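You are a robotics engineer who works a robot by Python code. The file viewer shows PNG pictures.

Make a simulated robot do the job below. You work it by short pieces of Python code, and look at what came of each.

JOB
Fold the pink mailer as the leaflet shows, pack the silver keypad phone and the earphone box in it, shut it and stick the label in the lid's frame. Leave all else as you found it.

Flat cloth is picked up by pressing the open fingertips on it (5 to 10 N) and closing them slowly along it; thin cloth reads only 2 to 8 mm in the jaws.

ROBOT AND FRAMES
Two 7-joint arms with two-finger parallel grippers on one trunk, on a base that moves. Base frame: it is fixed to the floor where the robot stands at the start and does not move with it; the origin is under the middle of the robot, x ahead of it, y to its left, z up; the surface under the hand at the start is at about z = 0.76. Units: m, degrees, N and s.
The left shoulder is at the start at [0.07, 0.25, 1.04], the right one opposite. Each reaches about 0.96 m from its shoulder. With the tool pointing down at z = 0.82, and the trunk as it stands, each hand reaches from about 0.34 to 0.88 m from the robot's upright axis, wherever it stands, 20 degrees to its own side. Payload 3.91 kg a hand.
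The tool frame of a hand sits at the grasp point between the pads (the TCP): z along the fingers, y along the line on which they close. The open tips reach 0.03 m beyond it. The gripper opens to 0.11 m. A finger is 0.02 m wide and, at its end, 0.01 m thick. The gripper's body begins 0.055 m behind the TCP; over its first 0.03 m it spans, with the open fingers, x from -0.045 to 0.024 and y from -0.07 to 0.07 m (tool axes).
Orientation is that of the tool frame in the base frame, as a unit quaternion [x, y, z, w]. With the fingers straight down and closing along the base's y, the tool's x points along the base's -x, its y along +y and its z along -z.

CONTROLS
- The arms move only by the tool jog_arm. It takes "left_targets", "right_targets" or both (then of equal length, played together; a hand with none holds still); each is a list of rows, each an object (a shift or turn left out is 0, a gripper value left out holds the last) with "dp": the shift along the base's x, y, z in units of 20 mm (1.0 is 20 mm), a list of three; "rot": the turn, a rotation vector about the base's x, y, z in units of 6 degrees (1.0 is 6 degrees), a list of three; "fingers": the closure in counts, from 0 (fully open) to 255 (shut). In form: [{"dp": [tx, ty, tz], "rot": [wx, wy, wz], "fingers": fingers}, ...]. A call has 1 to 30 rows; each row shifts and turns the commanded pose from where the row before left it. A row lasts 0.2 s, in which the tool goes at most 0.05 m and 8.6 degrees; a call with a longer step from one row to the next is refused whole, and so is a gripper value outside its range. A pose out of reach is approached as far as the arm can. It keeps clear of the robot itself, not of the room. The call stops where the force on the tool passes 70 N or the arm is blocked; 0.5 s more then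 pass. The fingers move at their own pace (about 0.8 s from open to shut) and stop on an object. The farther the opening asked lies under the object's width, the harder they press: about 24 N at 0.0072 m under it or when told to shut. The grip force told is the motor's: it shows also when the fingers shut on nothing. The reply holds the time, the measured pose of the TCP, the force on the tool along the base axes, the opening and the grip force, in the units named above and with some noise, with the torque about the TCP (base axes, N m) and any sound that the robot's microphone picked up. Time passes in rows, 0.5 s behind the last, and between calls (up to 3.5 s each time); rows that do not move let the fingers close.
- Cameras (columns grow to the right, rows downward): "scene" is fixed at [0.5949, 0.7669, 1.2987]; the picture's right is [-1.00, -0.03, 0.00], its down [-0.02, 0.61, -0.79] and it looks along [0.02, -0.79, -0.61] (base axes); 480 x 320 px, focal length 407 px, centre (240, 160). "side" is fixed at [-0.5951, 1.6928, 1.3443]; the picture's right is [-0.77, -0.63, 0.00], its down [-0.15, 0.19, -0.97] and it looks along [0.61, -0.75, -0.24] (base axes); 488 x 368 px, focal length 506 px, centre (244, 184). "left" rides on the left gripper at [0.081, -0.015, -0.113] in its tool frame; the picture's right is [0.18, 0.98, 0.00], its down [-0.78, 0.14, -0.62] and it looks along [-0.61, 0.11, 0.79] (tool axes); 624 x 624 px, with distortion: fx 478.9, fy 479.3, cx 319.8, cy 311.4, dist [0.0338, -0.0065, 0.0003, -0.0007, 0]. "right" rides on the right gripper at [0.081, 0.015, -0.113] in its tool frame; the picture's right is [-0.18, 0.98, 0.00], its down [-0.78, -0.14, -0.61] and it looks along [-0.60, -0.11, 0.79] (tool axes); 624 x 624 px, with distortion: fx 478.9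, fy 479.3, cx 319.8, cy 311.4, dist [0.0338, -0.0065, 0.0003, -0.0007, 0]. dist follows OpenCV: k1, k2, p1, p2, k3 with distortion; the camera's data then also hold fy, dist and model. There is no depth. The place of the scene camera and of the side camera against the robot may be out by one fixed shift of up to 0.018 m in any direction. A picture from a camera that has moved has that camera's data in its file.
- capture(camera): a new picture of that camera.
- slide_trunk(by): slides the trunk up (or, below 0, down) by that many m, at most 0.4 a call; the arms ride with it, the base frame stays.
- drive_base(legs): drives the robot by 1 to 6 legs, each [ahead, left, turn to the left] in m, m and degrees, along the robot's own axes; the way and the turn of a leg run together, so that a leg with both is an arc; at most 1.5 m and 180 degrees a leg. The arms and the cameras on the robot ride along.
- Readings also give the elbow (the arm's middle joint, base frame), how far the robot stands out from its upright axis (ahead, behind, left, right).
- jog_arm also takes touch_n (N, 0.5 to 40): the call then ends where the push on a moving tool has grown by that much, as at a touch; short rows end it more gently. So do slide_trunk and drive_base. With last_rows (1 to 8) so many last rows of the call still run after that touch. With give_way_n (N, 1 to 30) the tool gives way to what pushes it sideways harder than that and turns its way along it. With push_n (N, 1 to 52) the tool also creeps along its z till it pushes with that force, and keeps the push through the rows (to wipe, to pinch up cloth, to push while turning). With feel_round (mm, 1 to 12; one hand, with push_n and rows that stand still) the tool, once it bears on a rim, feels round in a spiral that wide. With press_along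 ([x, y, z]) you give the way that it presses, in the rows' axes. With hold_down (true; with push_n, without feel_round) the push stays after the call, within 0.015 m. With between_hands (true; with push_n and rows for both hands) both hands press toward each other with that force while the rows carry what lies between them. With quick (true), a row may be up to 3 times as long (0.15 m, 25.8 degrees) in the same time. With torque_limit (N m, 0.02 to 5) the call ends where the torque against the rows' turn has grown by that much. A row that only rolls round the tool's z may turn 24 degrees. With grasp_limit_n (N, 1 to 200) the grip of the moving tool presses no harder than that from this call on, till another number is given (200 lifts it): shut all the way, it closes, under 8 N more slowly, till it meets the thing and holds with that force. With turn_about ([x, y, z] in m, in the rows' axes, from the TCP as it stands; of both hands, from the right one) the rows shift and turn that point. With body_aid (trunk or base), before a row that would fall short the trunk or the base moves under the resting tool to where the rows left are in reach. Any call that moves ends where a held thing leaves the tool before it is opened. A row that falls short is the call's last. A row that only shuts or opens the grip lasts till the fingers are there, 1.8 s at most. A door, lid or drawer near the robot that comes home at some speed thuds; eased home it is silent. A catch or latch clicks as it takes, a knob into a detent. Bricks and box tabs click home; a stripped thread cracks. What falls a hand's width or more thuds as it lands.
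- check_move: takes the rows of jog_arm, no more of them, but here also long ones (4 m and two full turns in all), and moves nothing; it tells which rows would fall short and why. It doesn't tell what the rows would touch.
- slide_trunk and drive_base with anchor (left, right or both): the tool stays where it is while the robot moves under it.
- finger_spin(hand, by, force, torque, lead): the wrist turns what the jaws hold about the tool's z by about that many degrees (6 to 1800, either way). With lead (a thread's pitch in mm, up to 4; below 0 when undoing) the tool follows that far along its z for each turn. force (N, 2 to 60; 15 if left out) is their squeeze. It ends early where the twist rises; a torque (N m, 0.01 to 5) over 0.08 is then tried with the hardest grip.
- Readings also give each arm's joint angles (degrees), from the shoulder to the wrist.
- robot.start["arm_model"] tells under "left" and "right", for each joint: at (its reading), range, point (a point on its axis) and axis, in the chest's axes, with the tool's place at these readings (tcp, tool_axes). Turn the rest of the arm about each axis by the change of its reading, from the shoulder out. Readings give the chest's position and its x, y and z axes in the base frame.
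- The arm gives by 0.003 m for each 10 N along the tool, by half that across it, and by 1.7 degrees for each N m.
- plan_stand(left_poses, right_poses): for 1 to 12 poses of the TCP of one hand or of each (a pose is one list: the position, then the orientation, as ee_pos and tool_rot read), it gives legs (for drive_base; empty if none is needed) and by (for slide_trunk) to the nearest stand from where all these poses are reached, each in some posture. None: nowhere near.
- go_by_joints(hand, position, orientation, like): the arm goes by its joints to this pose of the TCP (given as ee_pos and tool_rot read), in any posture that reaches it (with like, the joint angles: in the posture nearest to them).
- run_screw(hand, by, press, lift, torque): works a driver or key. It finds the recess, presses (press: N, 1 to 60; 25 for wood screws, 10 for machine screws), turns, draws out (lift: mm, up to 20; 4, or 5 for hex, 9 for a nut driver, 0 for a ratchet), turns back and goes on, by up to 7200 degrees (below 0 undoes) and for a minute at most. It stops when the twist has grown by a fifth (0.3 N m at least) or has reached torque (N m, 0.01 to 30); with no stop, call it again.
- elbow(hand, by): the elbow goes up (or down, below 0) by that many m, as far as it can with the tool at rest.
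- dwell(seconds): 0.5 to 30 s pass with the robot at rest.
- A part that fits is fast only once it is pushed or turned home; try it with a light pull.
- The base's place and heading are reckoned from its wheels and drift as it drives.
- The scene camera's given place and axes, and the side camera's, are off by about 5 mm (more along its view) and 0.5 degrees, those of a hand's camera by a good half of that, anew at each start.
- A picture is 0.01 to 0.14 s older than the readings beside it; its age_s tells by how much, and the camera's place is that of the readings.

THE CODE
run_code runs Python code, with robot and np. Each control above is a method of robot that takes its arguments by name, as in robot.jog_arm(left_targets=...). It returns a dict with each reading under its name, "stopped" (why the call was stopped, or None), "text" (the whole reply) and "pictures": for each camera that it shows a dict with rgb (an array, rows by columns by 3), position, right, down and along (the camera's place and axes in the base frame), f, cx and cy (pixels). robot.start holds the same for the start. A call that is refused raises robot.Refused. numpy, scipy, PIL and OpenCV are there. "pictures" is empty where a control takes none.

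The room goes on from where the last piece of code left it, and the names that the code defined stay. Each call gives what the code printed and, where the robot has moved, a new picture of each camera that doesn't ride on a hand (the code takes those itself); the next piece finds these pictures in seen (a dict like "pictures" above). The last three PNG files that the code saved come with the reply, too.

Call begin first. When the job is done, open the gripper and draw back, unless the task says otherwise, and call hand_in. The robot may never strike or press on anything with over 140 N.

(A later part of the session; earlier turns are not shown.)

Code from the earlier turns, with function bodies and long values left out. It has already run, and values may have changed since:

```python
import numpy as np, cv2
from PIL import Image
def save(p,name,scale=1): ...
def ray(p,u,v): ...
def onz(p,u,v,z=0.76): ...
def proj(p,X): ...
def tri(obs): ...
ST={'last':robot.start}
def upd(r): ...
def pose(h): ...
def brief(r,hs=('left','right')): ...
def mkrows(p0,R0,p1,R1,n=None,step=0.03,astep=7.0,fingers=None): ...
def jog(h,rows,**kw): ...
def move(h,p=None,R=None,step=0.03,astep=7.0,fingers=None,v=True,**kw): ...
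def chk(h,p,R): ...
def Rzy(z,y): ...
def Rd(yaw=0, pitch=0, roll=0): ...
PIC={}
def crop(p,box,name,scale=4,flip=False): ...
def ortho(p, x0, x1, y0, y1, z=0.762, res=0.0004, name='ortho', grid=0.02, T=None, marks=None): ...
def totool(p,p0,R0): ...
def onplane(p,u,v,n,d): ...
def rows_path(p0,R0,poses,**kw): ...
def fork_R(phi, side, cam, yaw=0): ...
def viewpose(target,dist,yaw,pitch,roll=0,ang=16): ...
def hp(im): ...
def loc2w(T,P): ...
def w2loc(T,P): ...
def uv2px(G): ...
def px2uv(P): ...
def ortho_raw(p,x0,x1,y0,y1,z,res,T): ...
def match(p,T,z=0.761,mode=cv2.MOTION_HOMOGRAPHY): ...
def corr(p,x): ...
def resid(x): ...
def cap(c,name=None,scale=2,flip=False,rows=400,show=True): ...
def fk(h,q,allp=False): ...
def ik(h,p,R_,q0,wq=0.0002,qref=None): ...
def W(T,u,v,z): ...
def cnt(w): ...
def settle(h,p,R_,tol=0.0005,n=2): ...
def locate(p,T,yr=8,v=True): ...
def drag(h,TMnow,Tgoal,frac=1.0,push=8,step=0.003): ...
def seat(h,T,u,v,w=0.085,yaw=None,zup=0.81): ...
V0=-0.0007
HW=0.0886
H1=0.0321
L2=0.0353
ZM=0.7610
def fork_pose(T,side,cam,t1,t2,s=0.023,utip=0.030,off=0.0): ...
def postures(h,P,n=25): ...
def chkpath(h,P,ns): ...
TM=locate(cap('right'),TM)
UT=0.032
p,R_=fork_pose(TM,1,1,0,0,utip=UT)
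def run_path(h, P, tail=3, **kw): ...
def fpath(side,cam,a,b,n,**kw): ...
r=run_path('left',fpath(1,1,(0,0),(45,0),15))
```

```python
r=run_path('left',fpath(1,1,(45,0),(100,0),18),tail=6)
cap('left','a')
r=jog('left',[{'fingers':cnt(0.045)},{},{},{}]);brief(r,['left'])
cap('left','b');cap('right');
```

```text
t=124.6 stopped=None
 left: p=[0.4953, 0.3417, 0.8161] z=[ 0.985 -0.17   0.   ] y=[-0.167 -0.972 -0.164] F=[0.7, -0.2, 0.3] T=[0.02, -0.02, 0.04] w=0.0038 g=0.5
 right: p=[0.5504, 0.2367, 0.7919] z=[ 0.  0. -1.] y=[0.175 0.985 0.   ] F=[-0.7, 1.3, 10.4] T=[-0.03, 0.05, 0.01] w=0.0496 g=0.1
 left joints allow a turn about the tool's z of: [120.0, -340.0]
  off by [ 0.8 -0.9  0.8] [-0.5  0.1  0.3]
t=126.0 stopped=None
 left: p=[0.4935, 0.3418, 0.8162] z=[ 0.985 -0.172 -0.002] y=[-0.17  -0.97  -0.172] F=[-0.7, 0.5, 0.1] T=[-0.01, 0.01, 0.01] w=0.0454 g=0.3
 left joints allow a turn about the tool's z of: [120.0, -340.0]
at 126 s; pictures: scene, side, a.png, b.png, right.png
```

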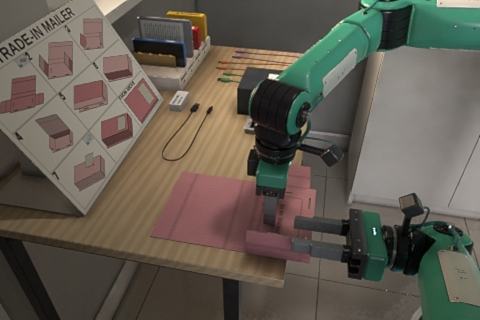

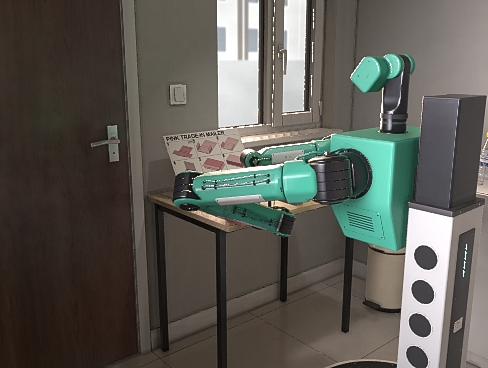

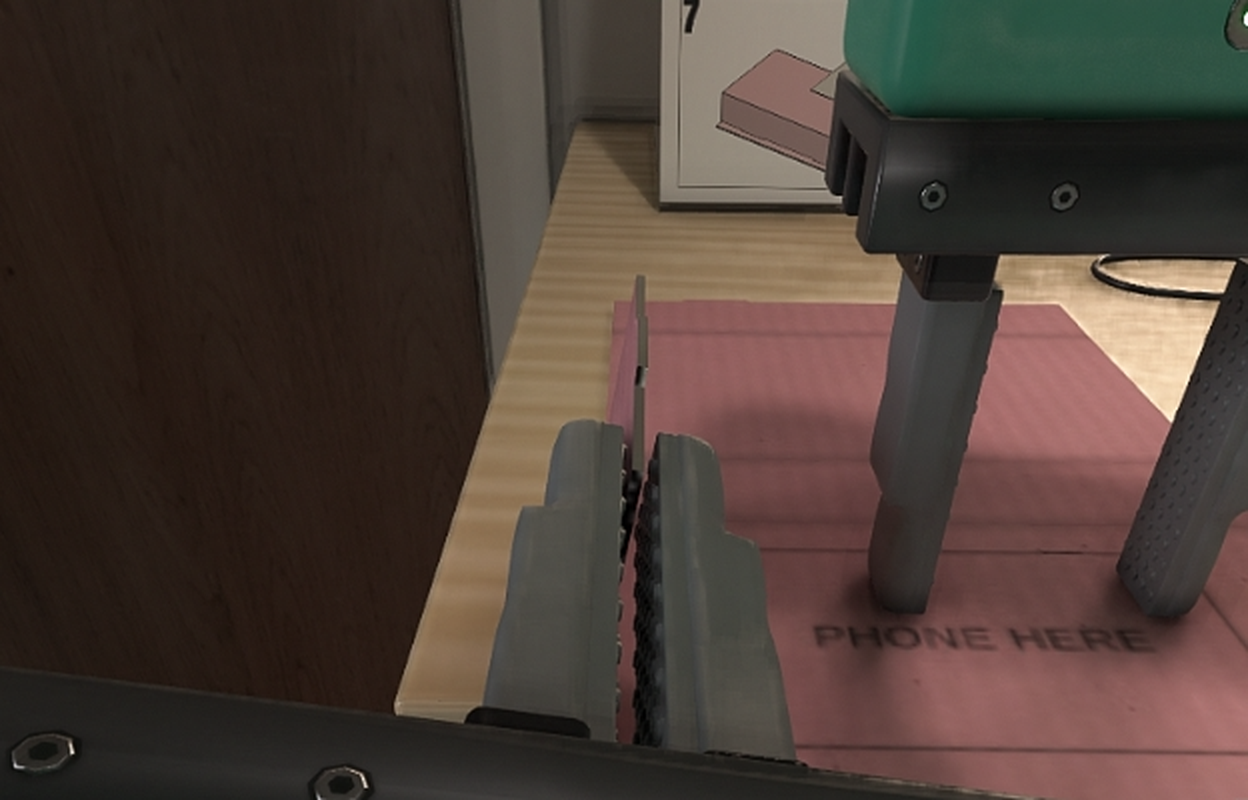

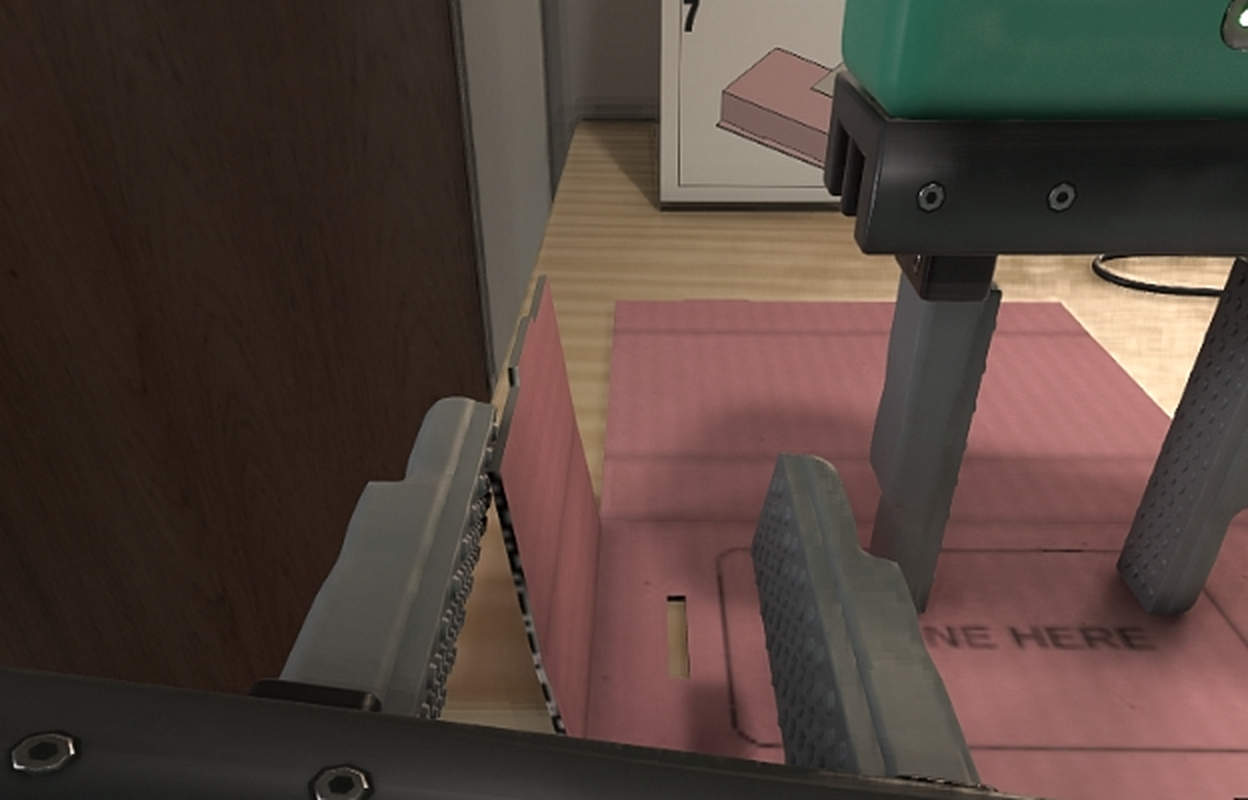

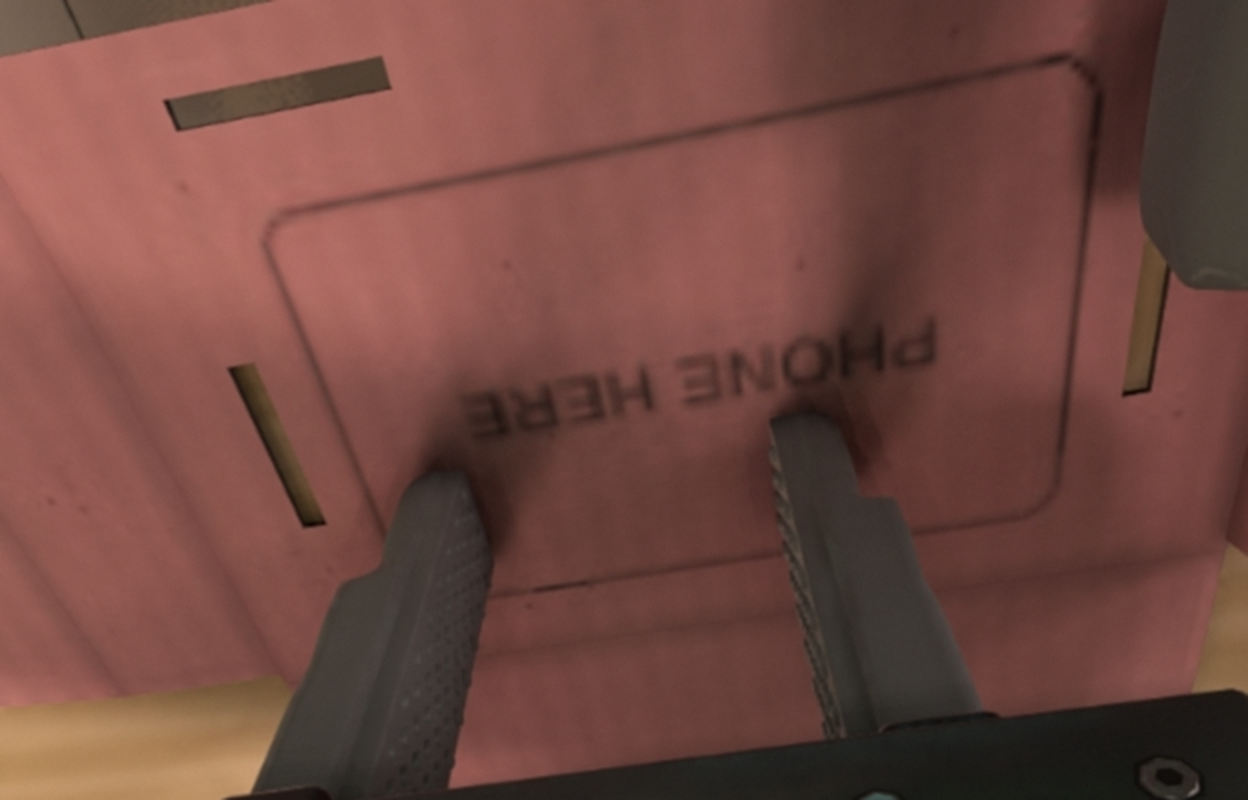

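```python
r=jog('left',[{'fingers':cnt(0.10)},{},{},{}]);brief(r,['left'])
p=cap('left','b')
def draw_side(p,T,side,t1,t2,name,scale=2,rows=400):
    im=cv2.resize(np.ascontiguousarray(p['rgb'][:rows]),None,fx=scale,fy=scale,interpolation=cv2.INTER_CUBIC)
    def pt(u,s1,s2):
        a=s1*np.cos(np.radians(t1))+s2*np.cos(np.radians(t1+t2));z=s1*np.sin(np.radians(t1))+s2*np.sin(np.radians(t1+t2))
        return W(T,u,V0+side*(HW+a),ZM+z)
    poly=[pt(0.0115,0,0),pt(0.0115,H1,0),pt(0.0147,H1,L2),pt(0.044,H1,L2),pt(0.046,H1,0.038),pt(0.070,H1,0.038),pt(0.072,H1,L2),pt(0.101,H1,L2),pt(0.104,H1,0),pt(0.104,0,0)]
    px=(proj(p,np.array(poly))+0.5)*scale
    cv2.polylines(im,[px.astype(np.int32)],True,(0,255,0),1,cv2.LINE_AA)
    px=(proj(p,np.array([poly[1],poly[-2]]))+0.5)*scale;cv2.polylines(im,[px.astype(np.int32)],False,(0,255,0),1,cv2.LINE_AA)
    Image.fromarray(im).save(name+'.png')
def on_u(p,T,px,py,u,scale=2):
    n=np.array([np.cos(np.radians(T[1])),np.sin(np.radians(T[1])),0])
    X=onplane(p,px/scale-0.25,py/scale-0.25,n,n@W(T,u,0,0));l=w2loc(T,X)[0];l[2]-=ZM;return l
print(on_u(PIC['a'],TM,641,277,0.101),on_u(PIC['a'],TM,636,472,0.0147))
```

```text
t=127.4 stopped=None
 left: p=[0.4938, 0.3414, 0.8158] z=[ 0.986 -0.169 -0.003] y=[-0.167 -0.971 -0.172] F=[-0.3, -0.9, -0.3] T=[-0.01, 0.02, 0.01] w=0.1 g=0.1
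 left joints allow a turn about the tool's z of: [120.0, -340.0]
[0.101  0.0766 0.0661] [0.0147 0.0767 0.0662]
at 127 s; pictures: scene, side, b.png
```

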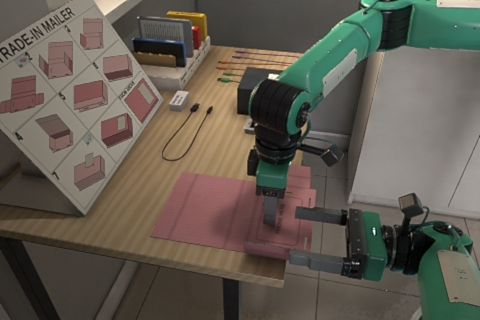

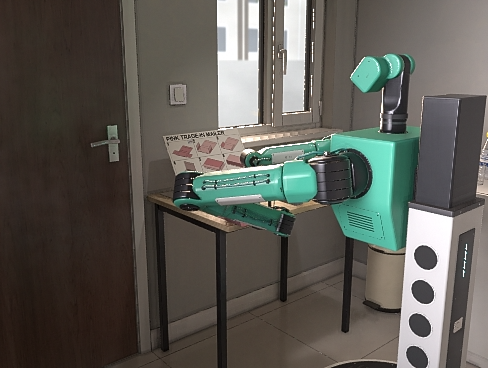

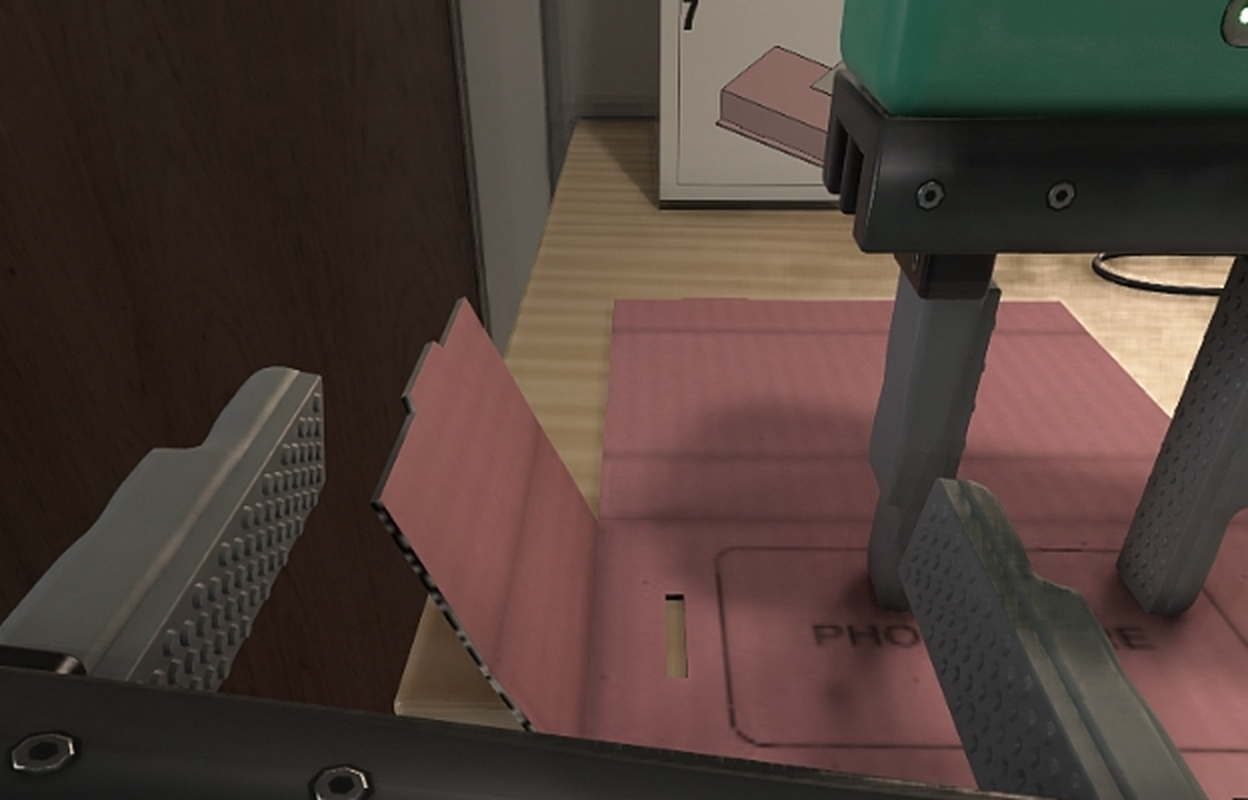

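```python
l=on_u(PIC['b'],TM,376,503,0.0147);print(l,np.degrees(np.arctan2(l[2],l[1]-V0-HW)))
r=run_path('left',fpath(1,1,(100,0),(85,0),5))
p,R_=fork_pose(TM,1,1,85,0,utip=UT);settle('left',p,R_)
r=jog('left',[{'fingers':cnt(0.04)},{'fingers':cnt(0.02)},{'fingers':cnt(0.0032)},{},{}]);brief(r,['left'])
r=run_path('left',fpath(1,1,(85,0),(85,65),20),tail=5)
draw_side(cap('left'),TM,1,85,65,'left')
```

```text
[0.0147 0.1151 0.0615] 66.16443946390399
t=129.1 stopped=None
 left: p=[0.4971, 0.3555, 0.8165] z=[ 0.984 -0.177 -0.005] y=[-0.175 -0.98   0.09 ] F=[0.0, 0.7, 0.1] T=[-0.02, -0.01, 0.0] w=0.1 g=0.1
 right: p=[0.5504, 0.2367, 0.7919] z=[ 0.  0. -1.] y=[0.175 0.985 0.   ] F=[-0.3, 0.0, 10.0] T=[-0.01, 0.05, 0.01] w=0.0496 g=0.0
 left joints allow a turn about the tool's z of: [140.0, -330.0]
  off by [ 0.  -1.3  0.6] [-0.1  0.3 -0.1]
t=133.6 stopped=None
 left: p=[0.5, 0.3571, 0.8152] z=[ 0.985 -0.171  0.   ] y=[-0.17  -0.982  0.087] F=[-0.3, 0.7, -0.2] T=[0.03, 0.01, 0.02] w=0.0033 g=0.2
 left joints allow a turn about the tool's z of: [140.0, -330.0]
t=138.7 stopped=None
 left: p=[0.4943, 0.3361, 0.8053] z=[ 0.984 -0.177 -0.001] y=[-0.089 -0.493 -0.865] F=[-0.5, -0.7, 0.7] T=[-0.02, -0.02, 0.01] w=0.0036 g=1.3
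 right: p=[0.5504, 0.2367, 0.7919] z=[ 0.  0. -1.] y=[0.175 0.985 0.   ] F=[-0.4, -0.2, 10.1] T=[-0.03, 0.0, -0.02] w=0.0499 g=0.0
 left joints allow a turn about the tool's z of: [70.0, -360.0]
  off by [1.1 0.9 0.8] [-0.1  0.1 -0.1]
at 139 s; pictures: scene, side, left.png
```

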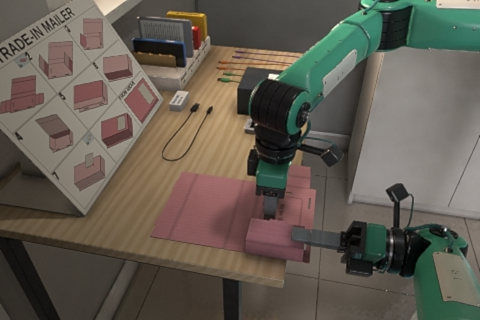

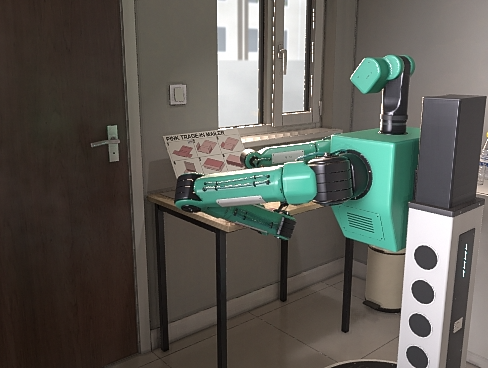

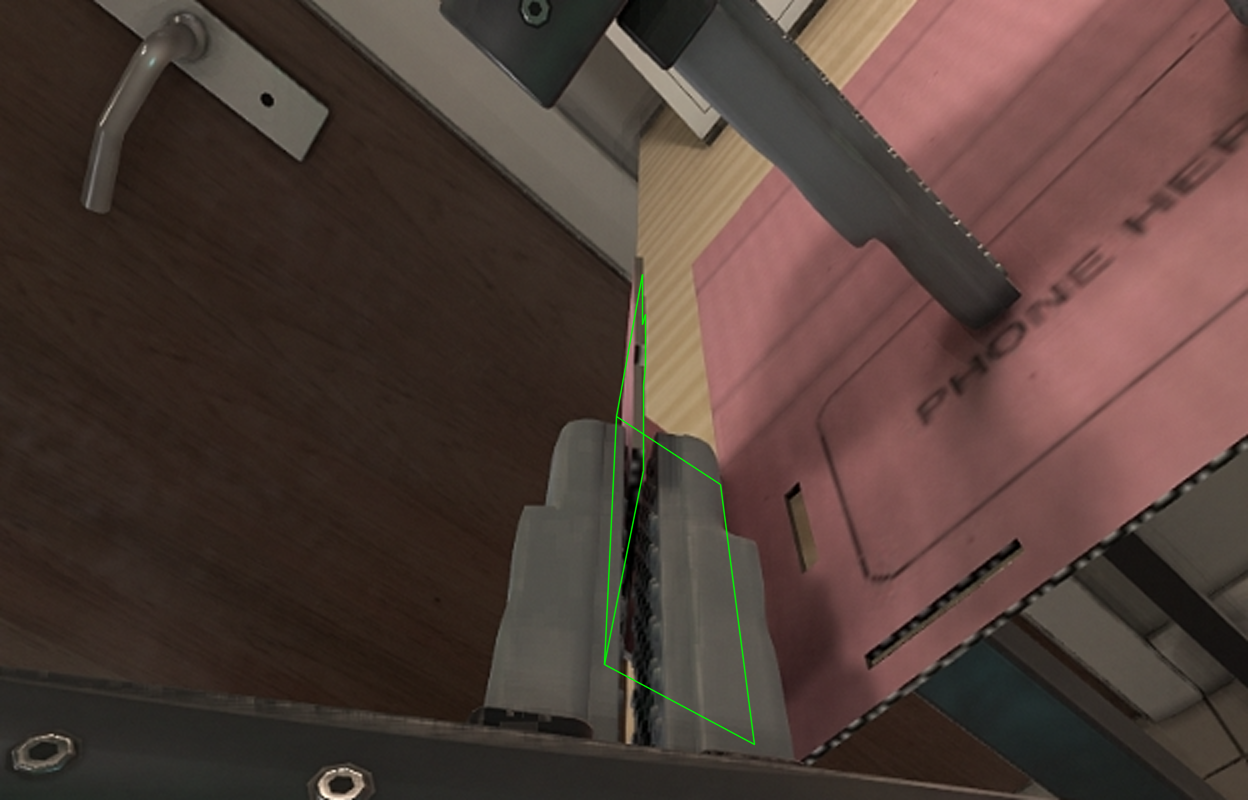

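```python
def angles(l,side,L=L2):
    a=side*(l[1]-V0)-HW;z=l[2];d=np.hypot(a,z)
    c=np.clip((d*d-H1*H1-L*L)/(2*H1*L),-1,1);t2=np.arccos(c)
    t1=np.arctan2(z,a)-np.arctan2(L*np.sin(t2),H1+L*np.cos(t2))
    if t1<-np.pi/2: t1+=2*np.pi
    return np.round(np.degrees([t1,t2]),1)
crop(PIC['left'],(280,110,360,270),'c',8)
l=on_u(PIC['left'],TM,638,257,0.101);print(l,angles(l,1))
l=on_u(PIC['left'],TM,636,450,0.0147);print(l,angles(l,1))
```

```text
[0.101  0.0579 0.0527] [92.3 51.9]
[0.0147 0.0583 0.0524] [91.3 53.6]
at 139 s; pictures: c.png
```

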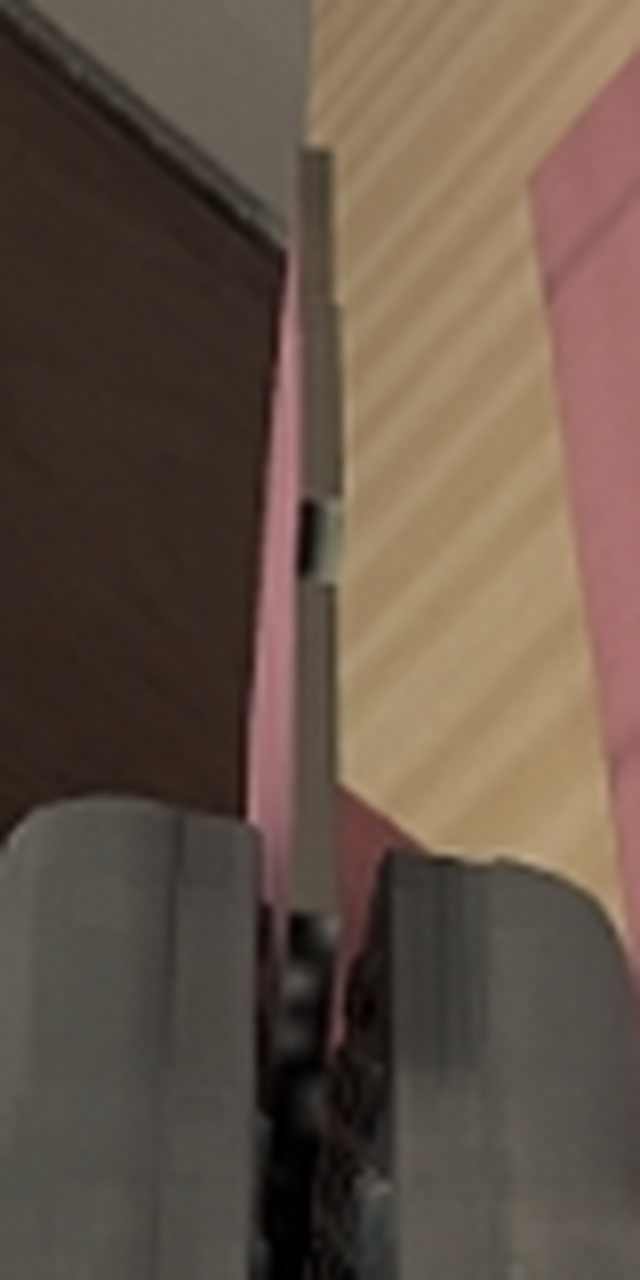

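```python
SS=0.024
p,R_=fork_pose(TM,1,1,92,55,s=SS,utip=UT)
move('left',p,R_,step=0.002,astep=1);settle('left',p,R_)
r=jog('left',[{'fingers':255},{},{},{}],grasp_limit_n=6);brief(r,['left'])
q=cap('left');draw_side(q,TM,1,92,55,'a')
r=run_path('left',fpath(1,1,(92,55),(85,95),14,s=SS),tail=5)
draw_side(cap('left'),TM,1,85,95,'left')
```

```text
t=140.0 stopped=None
 left: p=[0.4921, 0.3305, 0.8049] z=[ 0.985 -0.174  0.003] y=[-0.091 -0.53  -0.843] F=[1.6, 0.1, 0.2] T=[-0.05, 0.06, 0.03] w=0.004 g=2.7
 left joints allow a turn about the tool's z of: [80.0, -360.0]
t=143.3 stopped=None
 left: p=[0.4925, 0.3304, 0.8056] z=[ 0.985 -0.173 -0.003] y=[-0.097 -0.538 -0.837] F=[0.9, 0.0, 0.4] T=[-0.08, 0.14, 0.05] w=0.0014 g=7.4
 left joints allow a turn about the tool's z of: [80.0, -360.0]
t=147.2 stopped=None
 left: p=[0.4928, 0.3313, 0.7937] z=[ 0.985 -0.175  0.   ] y=[ 0.  0. -1.] F=[1.5, -1.2, 0.4] T=[-0.11, 0.11, 0.03] w=0.0014 g=7.8
 right: p=[0.5504, 0.2368, 0.7919] z=[ 0.  0. -1.] y=[0.169 0.986 0.   ] F=[-1.3, 1.4, 9.7] T=[-0.04, 0.06, 0.04] w=0.0499 g=0.2
 left joints allow a turn about the tool's z of: [40.0, -360.0]
  off by [0.3 0.1 0.7] [ 0. -0. -0.]
at 147 s; pictures: scene, side, a.png, left.png
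```

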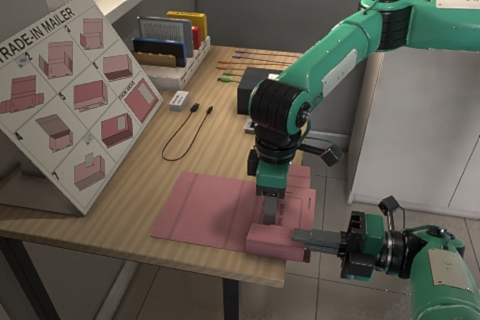

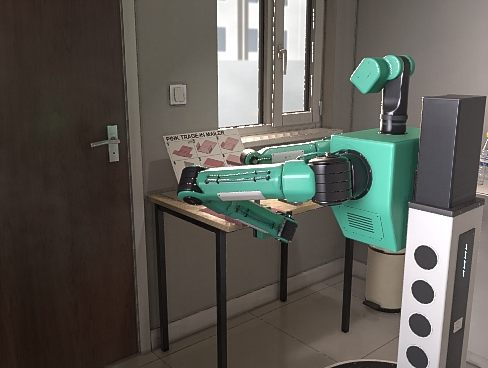

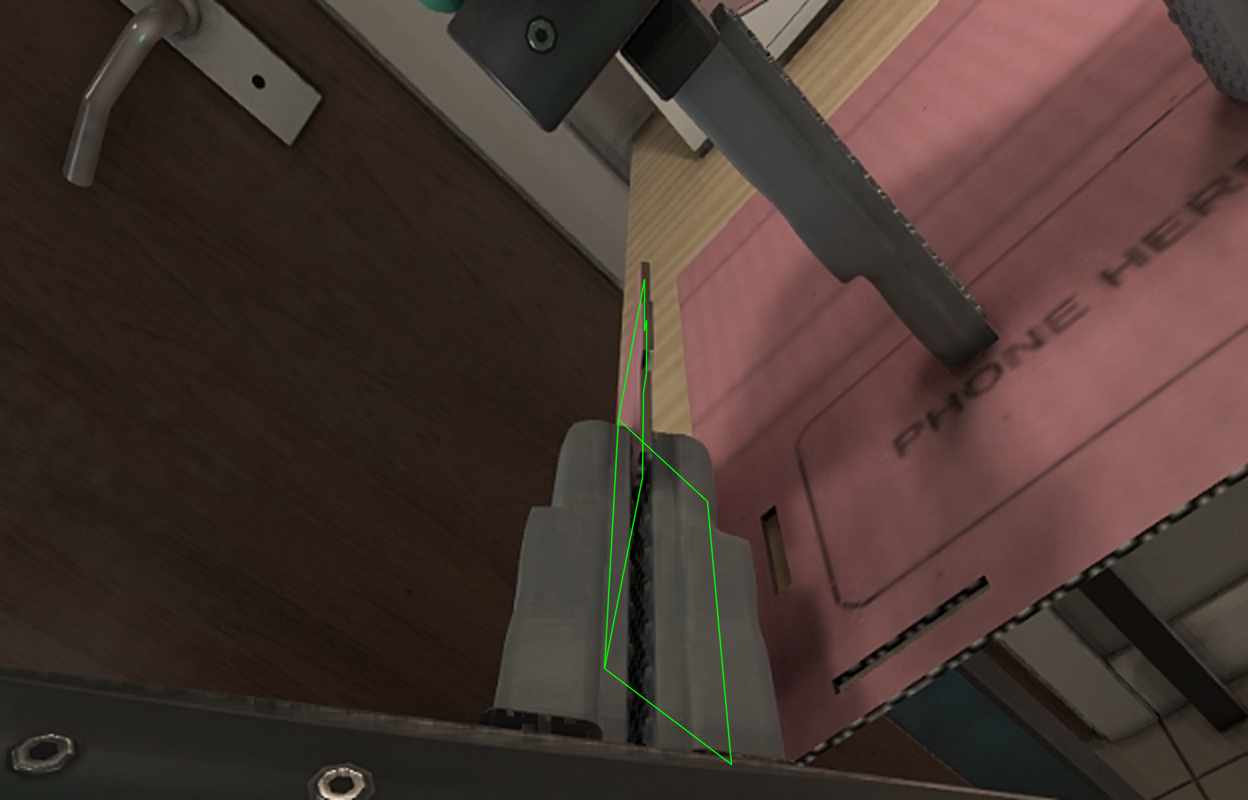

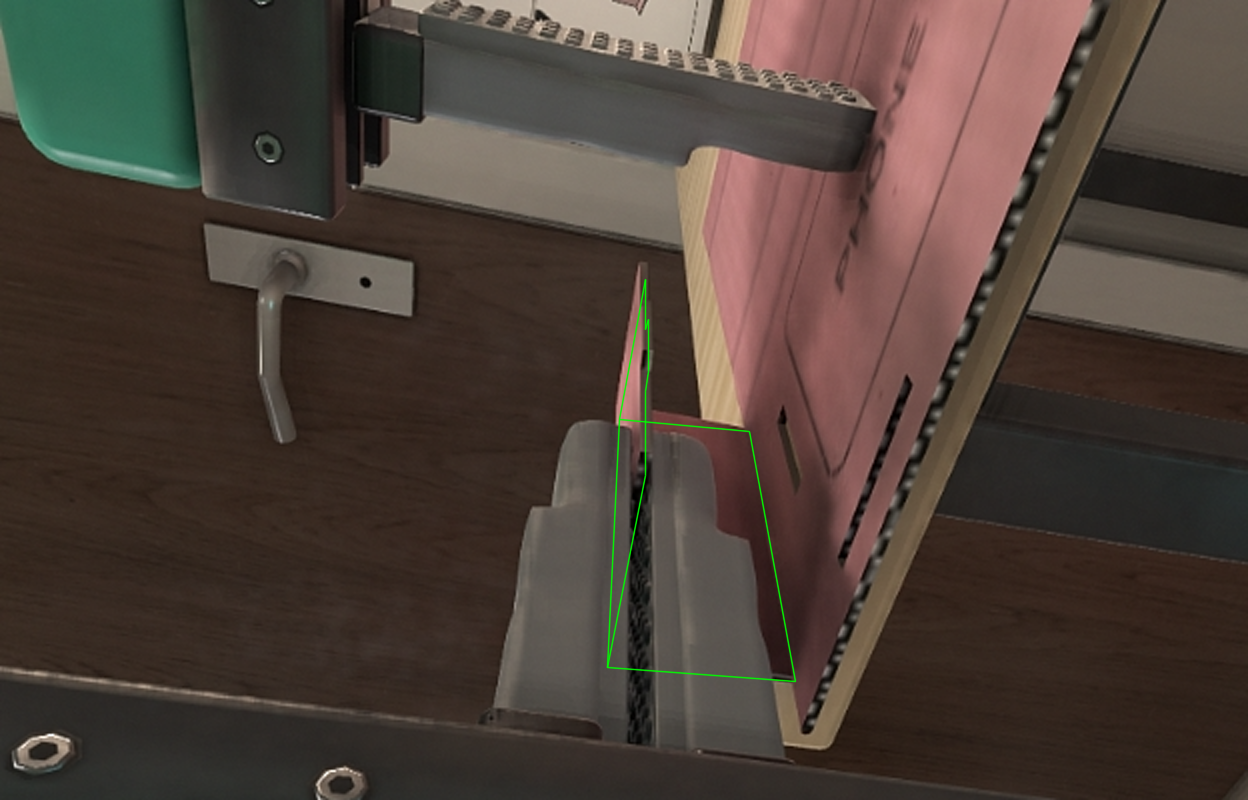

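```python
SS=0.0205
r=run_path('left',fpath(1,1,(91.5,88.5),(83,112),10,s=SS),tail=4)
r=run_path('left',fpath(1,1,(83,112),(80,126),7,s=SS),tail=5)
draw_side(cap('left'),TM,1,80,126,'left')
```

```text
t=150.1 stopped=None
 left: p=[0.4935, 0.3356, 0.7873] z=[ 0.984 -0.177 -0.004] y=[ 0.042  0.254 -0.966] F=[1.9, -0.8, -0.2] T=[-0.05, -0.01, 0.03] w=0.0014 g=8.3
 right: p=[0.5504, 0.2368, 0.7919] z=[ 0.  0. -1.] y=[0.169 0.986 0.   ] F=[-1.0, 0.4, 10.6] T=[-0.01, 0.02, 0.01] w=0.0499 g=0.1
 left joints allow a turn about the tool's z of: [30.0, -360.0]
  off by [ 0.1 -0.8 -0.3] [-0.   0.2 -0.2]
t=152.8 stopped=None
 left: p=[0.4948, 0.3367, 0.7828] z=[ 0.985 -0.174 -0.002] y=[ 0.074  0.433 -0.899] F=[1.7, -1.0, 0.4] T=[-0.02, 0.01, 0.06] w=0.0014 g=7.4
 right: p=[0.5503, 0.2368, 0.7919] z=[ 0.     0.002 -1.   ] y=[0.167 0.986 0.002] F=[-1.5, 0.3, 10.8] T=[-0.05, 0.06, 0.06] w=0.0499 g=0.0
 left joints allow a turn about the tool's z of: [20.0, -360.0]
  off by [ 0.8 -2.7 -0.8] [0.1 0.1 0. ]
at 153 s; pictures: scene, side, left.png
```

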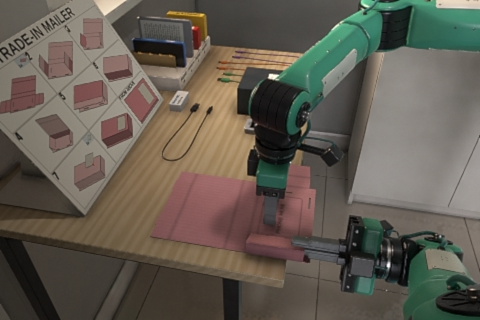

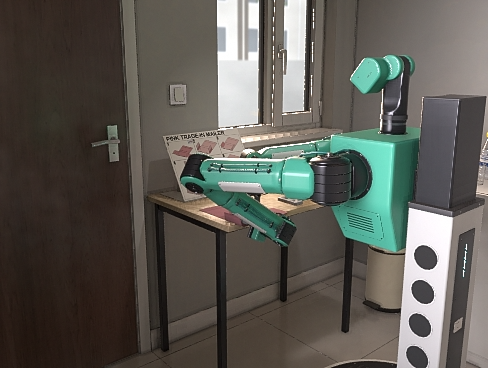

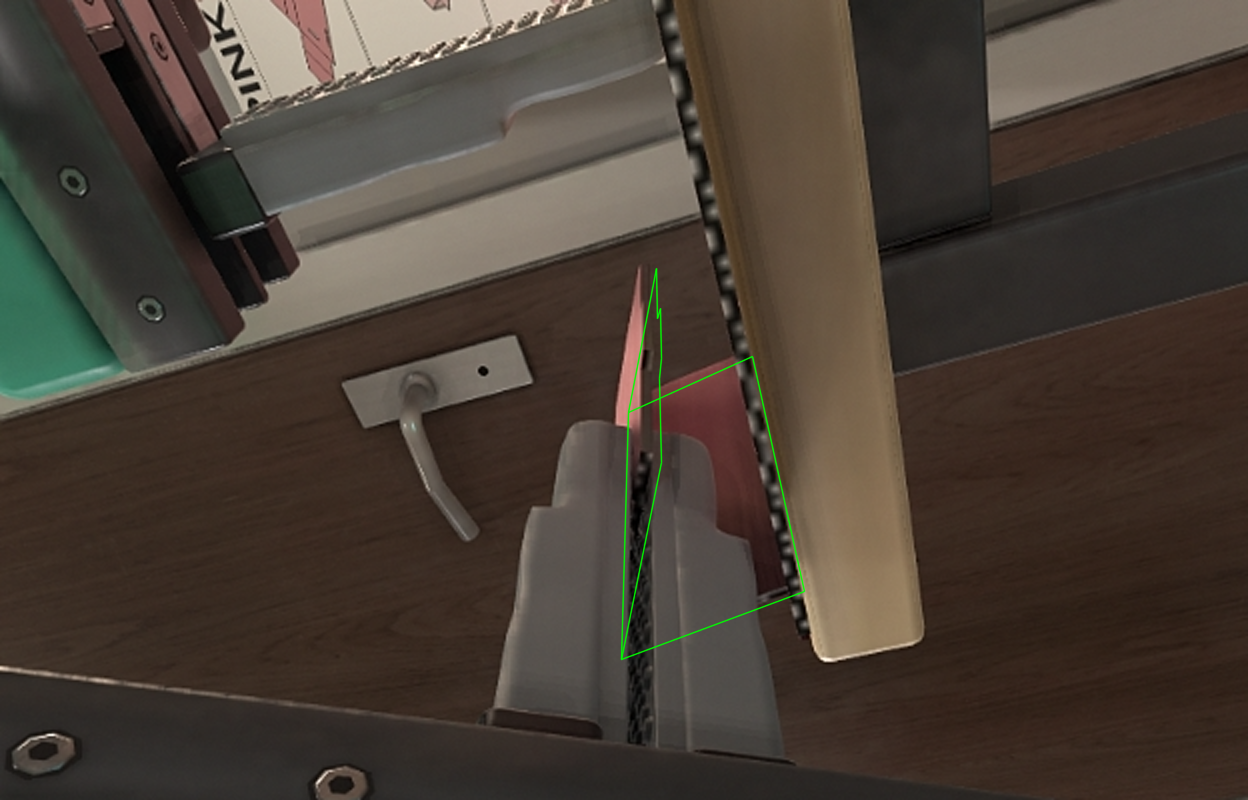

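```python
r=jog('left',[{'fingers':cnt(0.006)},{},{}],grasp_limit_n=200);brief(r,['left'])
p,R_=pose('left');eu=W(TM,1,0,0)-W(TM,0,0,0);ev=W(TM,0,1,0)-W(TM,0,0,0)
move('left',p-eu*0.05,step=0.004)
p,R_=pose('left')
move('left',W(TM,-0.06,0.09,0.79),fork_R(130,1,1,TM[1]))
move('left',W(TM,-0.06,0.09,0.79),fork_R(55,1,1,TM[1]),fingers=cnt(0.06))
settle('left',W(TM,-0.06,0.09,0.79),fork_R(55,1,1,TM[1]))
cap('left');TM2=locate(cap('right'),TM)
```

```text
t=154.5 stopped=None
 left: p=[0.4946, 0.3383, 0.784] z=[ 0.985 -0.174 -0.002] y=[ 0.074  0.433 -0.899] F=[-0.1, 0.2, 1.0] T=[0.0, 0.0, -0.03] w=0.0069 g=0.2
 left joints allow a turn about the tool's z of: [20.0, -360.0]
t=157.6 stopped=None
 left: p=[0.4433, 0.3489, 0.7825] z=[ 0.985 -0.175 -0.003] y=[ 0.073  0.43  -0.9  ] F=[-0.1, 1.1, 0.6] T=[0.01, 0.01, -0.01] w=0.005 g=0.0
 left joints allow a turn about the tool's z of: [20.0, -360.0]
t=160.2 stopped=None
 left: p=[0.436, 0.3652, 0.79] z=[ 0.985 -0.172  0.003] y=[-0.13  -0.755 -0.643] F=[0.1, 0.2, -0.2] T=[0.04, 0.0, -0.03] w=0.005 g=0.0
 left joints allow a turn about the tool's z of: [80.0, -360.0]
t=162.9 stopped=None
 left: p=[0.4371, 0.3645, 0.7904] z=[ 0.985 -0.175  0.002] y=[-0.145 -0.807  0.573] F=[0.3, 0.3, 0.6] T=[0.01, 0.0, -0.01] w=0.06 g=0.0
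 left joints allow a turn about the tool's z of: [160.0, -290.0]
mailer [0.4787 0.2638] -9.25 table frame [-0.0358 -0.1282] score 0.76 0.8
at 165 s; pictures: scene, side, left.png, right.png
```

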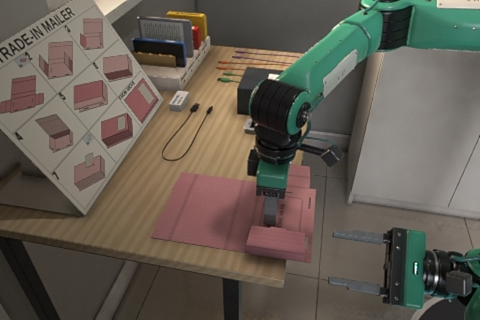

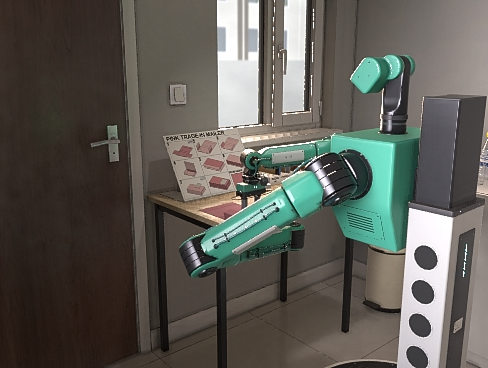

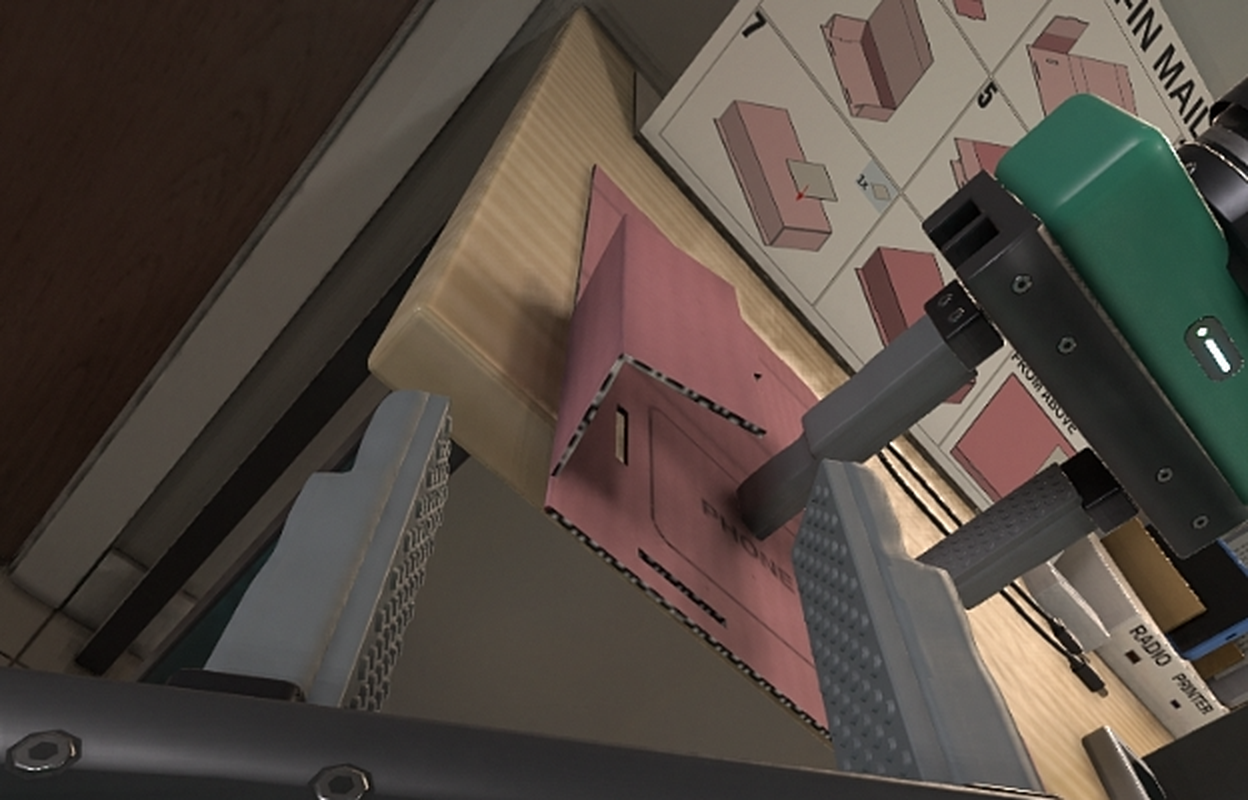

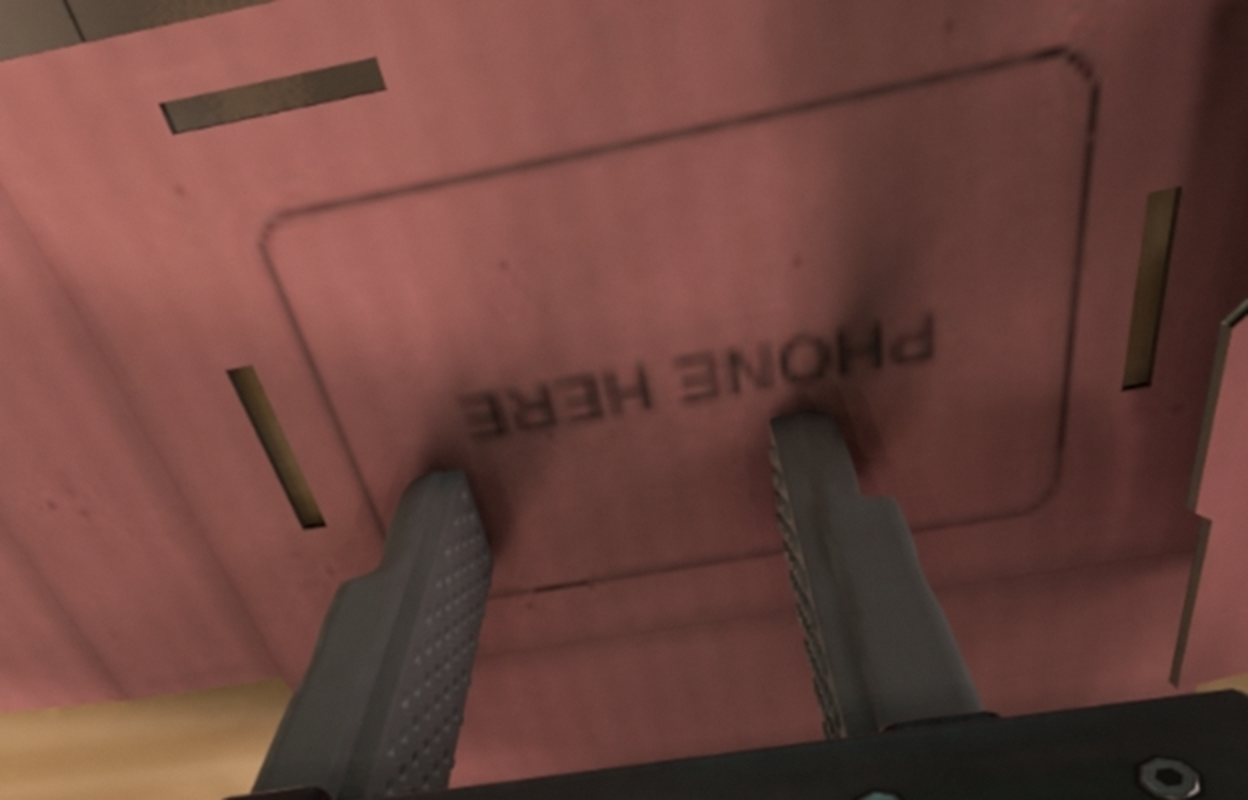

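```python
TM=TM2
q=PIC['left']
for uv,u in(((555,474),0.0115),((624,357),0.0115),((765,433),0.0147),((547,509),0.0)):
    l=on_u(q,TM,*uv,u);print(l,angles(l,1))
print(ST['last']['left_joint angles'])
```

```text
[0.0115 0.0888 0.0036] [-71.3 176.6]
[0.0115 0.0969 0.0333] [ 10.9 118.7]
[0.0147 0.0626 0.0415] [74.8 87.9]
[-0.      0.0884  0.0017] [255.5 180. ]
[48.4, 38.9, -94.6, 128.6, -44.2, -91.4, -52.3]
at 165 s; pictures: none, as the robot has not moved
```

```python
def dirv(d): return np.array([np.cos(np.radians(d)),np.sin(np.radians(d))])
def pinch(T,side,t1,t2,beta,r2=0.026,utip=0.062,extra=0.0,cam=1):
    h2=H1*dirv(t1)+[0,0.0005];ph=t1+t2;th=0.0008
    P2=h2+r2*dirv(ph)-th*dirv(ph+90)
    b=dirv(beta);o=h2+th*dirv(t1-90)
    r1=((o-P2)@b)/(dirv(t1)@b);P1=o-r1*dirv(t1)
    c=(P1+P2)/2+0.01*b;w=np.linalg.norm(P1-P2)+extra
    low=(P1+(0.009+extra/2)*dirv(beta-90))[1]+0.001
    return W(T,utip-0.03,V0+side*(HW+c[0]),ZM+c[1]),fork_R(beta,side,cam,T[1]),w,r1,low
WP=[(75,88,38,0.026),(82,95,45,0.026),(86,107,52,0.026),(88,120,58,0.026),(88,132,64,0.026),(88,142,70,0.026),(89,152,75,0.026)]
for a in WP: print(a,np.round(pinch(TM,1,*a)[2:],4))
p,R_,w,r1,low=pinch(TM,1,*WP[0],utip=-0.01,extra=0.010);print(w,low)
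move('left',p,R_,fingers=cnt(w),step=0.01);settle('left',p,R_)
p,R_,w,r1,low=pinch(TM,1,*WP[0],extra=0.010)
r=move('left',p,R_,step=0.005,touch_n=4);r=settle('left',p,R_)
cap('left','a')
def pinch_to(h,side,a,**kw):
    p,R_,w,r1,low=pinch(TM,side,*a,**kw);p0,R0=pose(h)
    r=jog(h,mkrows(p0,R0,p,R_,n=3,fingers=cnt(w))+[{}]*4);brief(r,[h]);print('   want w',round(w,4),'off',np.round((pose(h)[0]-p)*1000,1))
    return r
for a in WP[1:4]: pinch_to('left',1,a)
draw_side(cap('left'),TM,1,*WP[3][:2],'left')
```

```text
(75, 88, 38, 0.026) [0.0335 0.0185 0.0074]
(82, 95, 45, 0.026) [0.0335 0.0216 0.0054]
(86, 107, 52, 0.026) [0.0312 0.0243 0.0037]
(88, 120, 58, 0.026) [0.0274 0.026  0.0028]
(88, 132, 64, 0.026) [0.0226 0.026  0.0036]
(88, 142, 70, 0.026) [0.0183 0.0257 0.0048]
(89, 152, 75, 0.026) [0.0141 0.026  0.0053]
0.04350244456767276 0.003440490009507324
t=166.1 stopped=None
 left: p=[0.4556, 0.3597, 0.7915] z=[ 0.987 -0.16   0.003] y=[-0.1   -0.601  0.793] F=[-0.1, -0.1, 0.2] T=[-0.01, 0.03, -0.01] w=0.0438 g=0.1
 left joints allow a turn about the tool's z of: [180.0, -270.0]
t=171.9 stopped=None
 left: p=[0.5232, 0.3472, 0.7945] z=[ 0.987 -0.158  0.   ] y=[-0.098 -0.609  0.787] F=[0.1, -0.3, -0.9] T=[-0.02, -0.01, 0.01] w=0.0438 g=0.1
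 left joints allow a turn about the tool's z of: [180.0, -280.0]
t=175.8 stopped=None
 left: p=[0.5244, 0.3441, 0.7901] z=[ 0.987 -0.162 -0.   ] y=[-0.114 -0.697  0.708] F=[-0.9, 1.2, 0.0] T=[0.0, 0.02, -0.04] w=0.0332 g=0.6
 left joints allow a turn about the tool's z of: [180.0, -280.0]
   want w 0.0335 off [ 0.4  1.2 -0.6]
t=177.3 stopped=None
 left: p=[0.5232, 0.3416, 0.788] z=[ 0.987 -0.162  0.002] y=[-0.129 -0.776  0.618] F=[0.1, 0.5, 1.5] T=[0.03, 0.02, 0.0] w=0.0308 g=0.2
 left joints allow a turn about the tool's z of: [170.0, -290.0]
   want w 0.0312 off [-0.4  0.9  1.3]
t=178.8 stopped=None
 left: p=[0.5232, 0.3397, 0.7832] z=[ 0.987 -0.159  0.001] y=[-0.136 -0.84   0.525] F=[1.1, 0.8, 1.0] T=[0.03, 0.02, -0.02] w=0.0266 g=0.9
 left joints allow a turn about the tool's z of: [160.0, -290.0]
   want w 0.0274 off [-0.3 -0.5 -0.1]
at 179 s; pictures: scene, side, a.png, left.png
```

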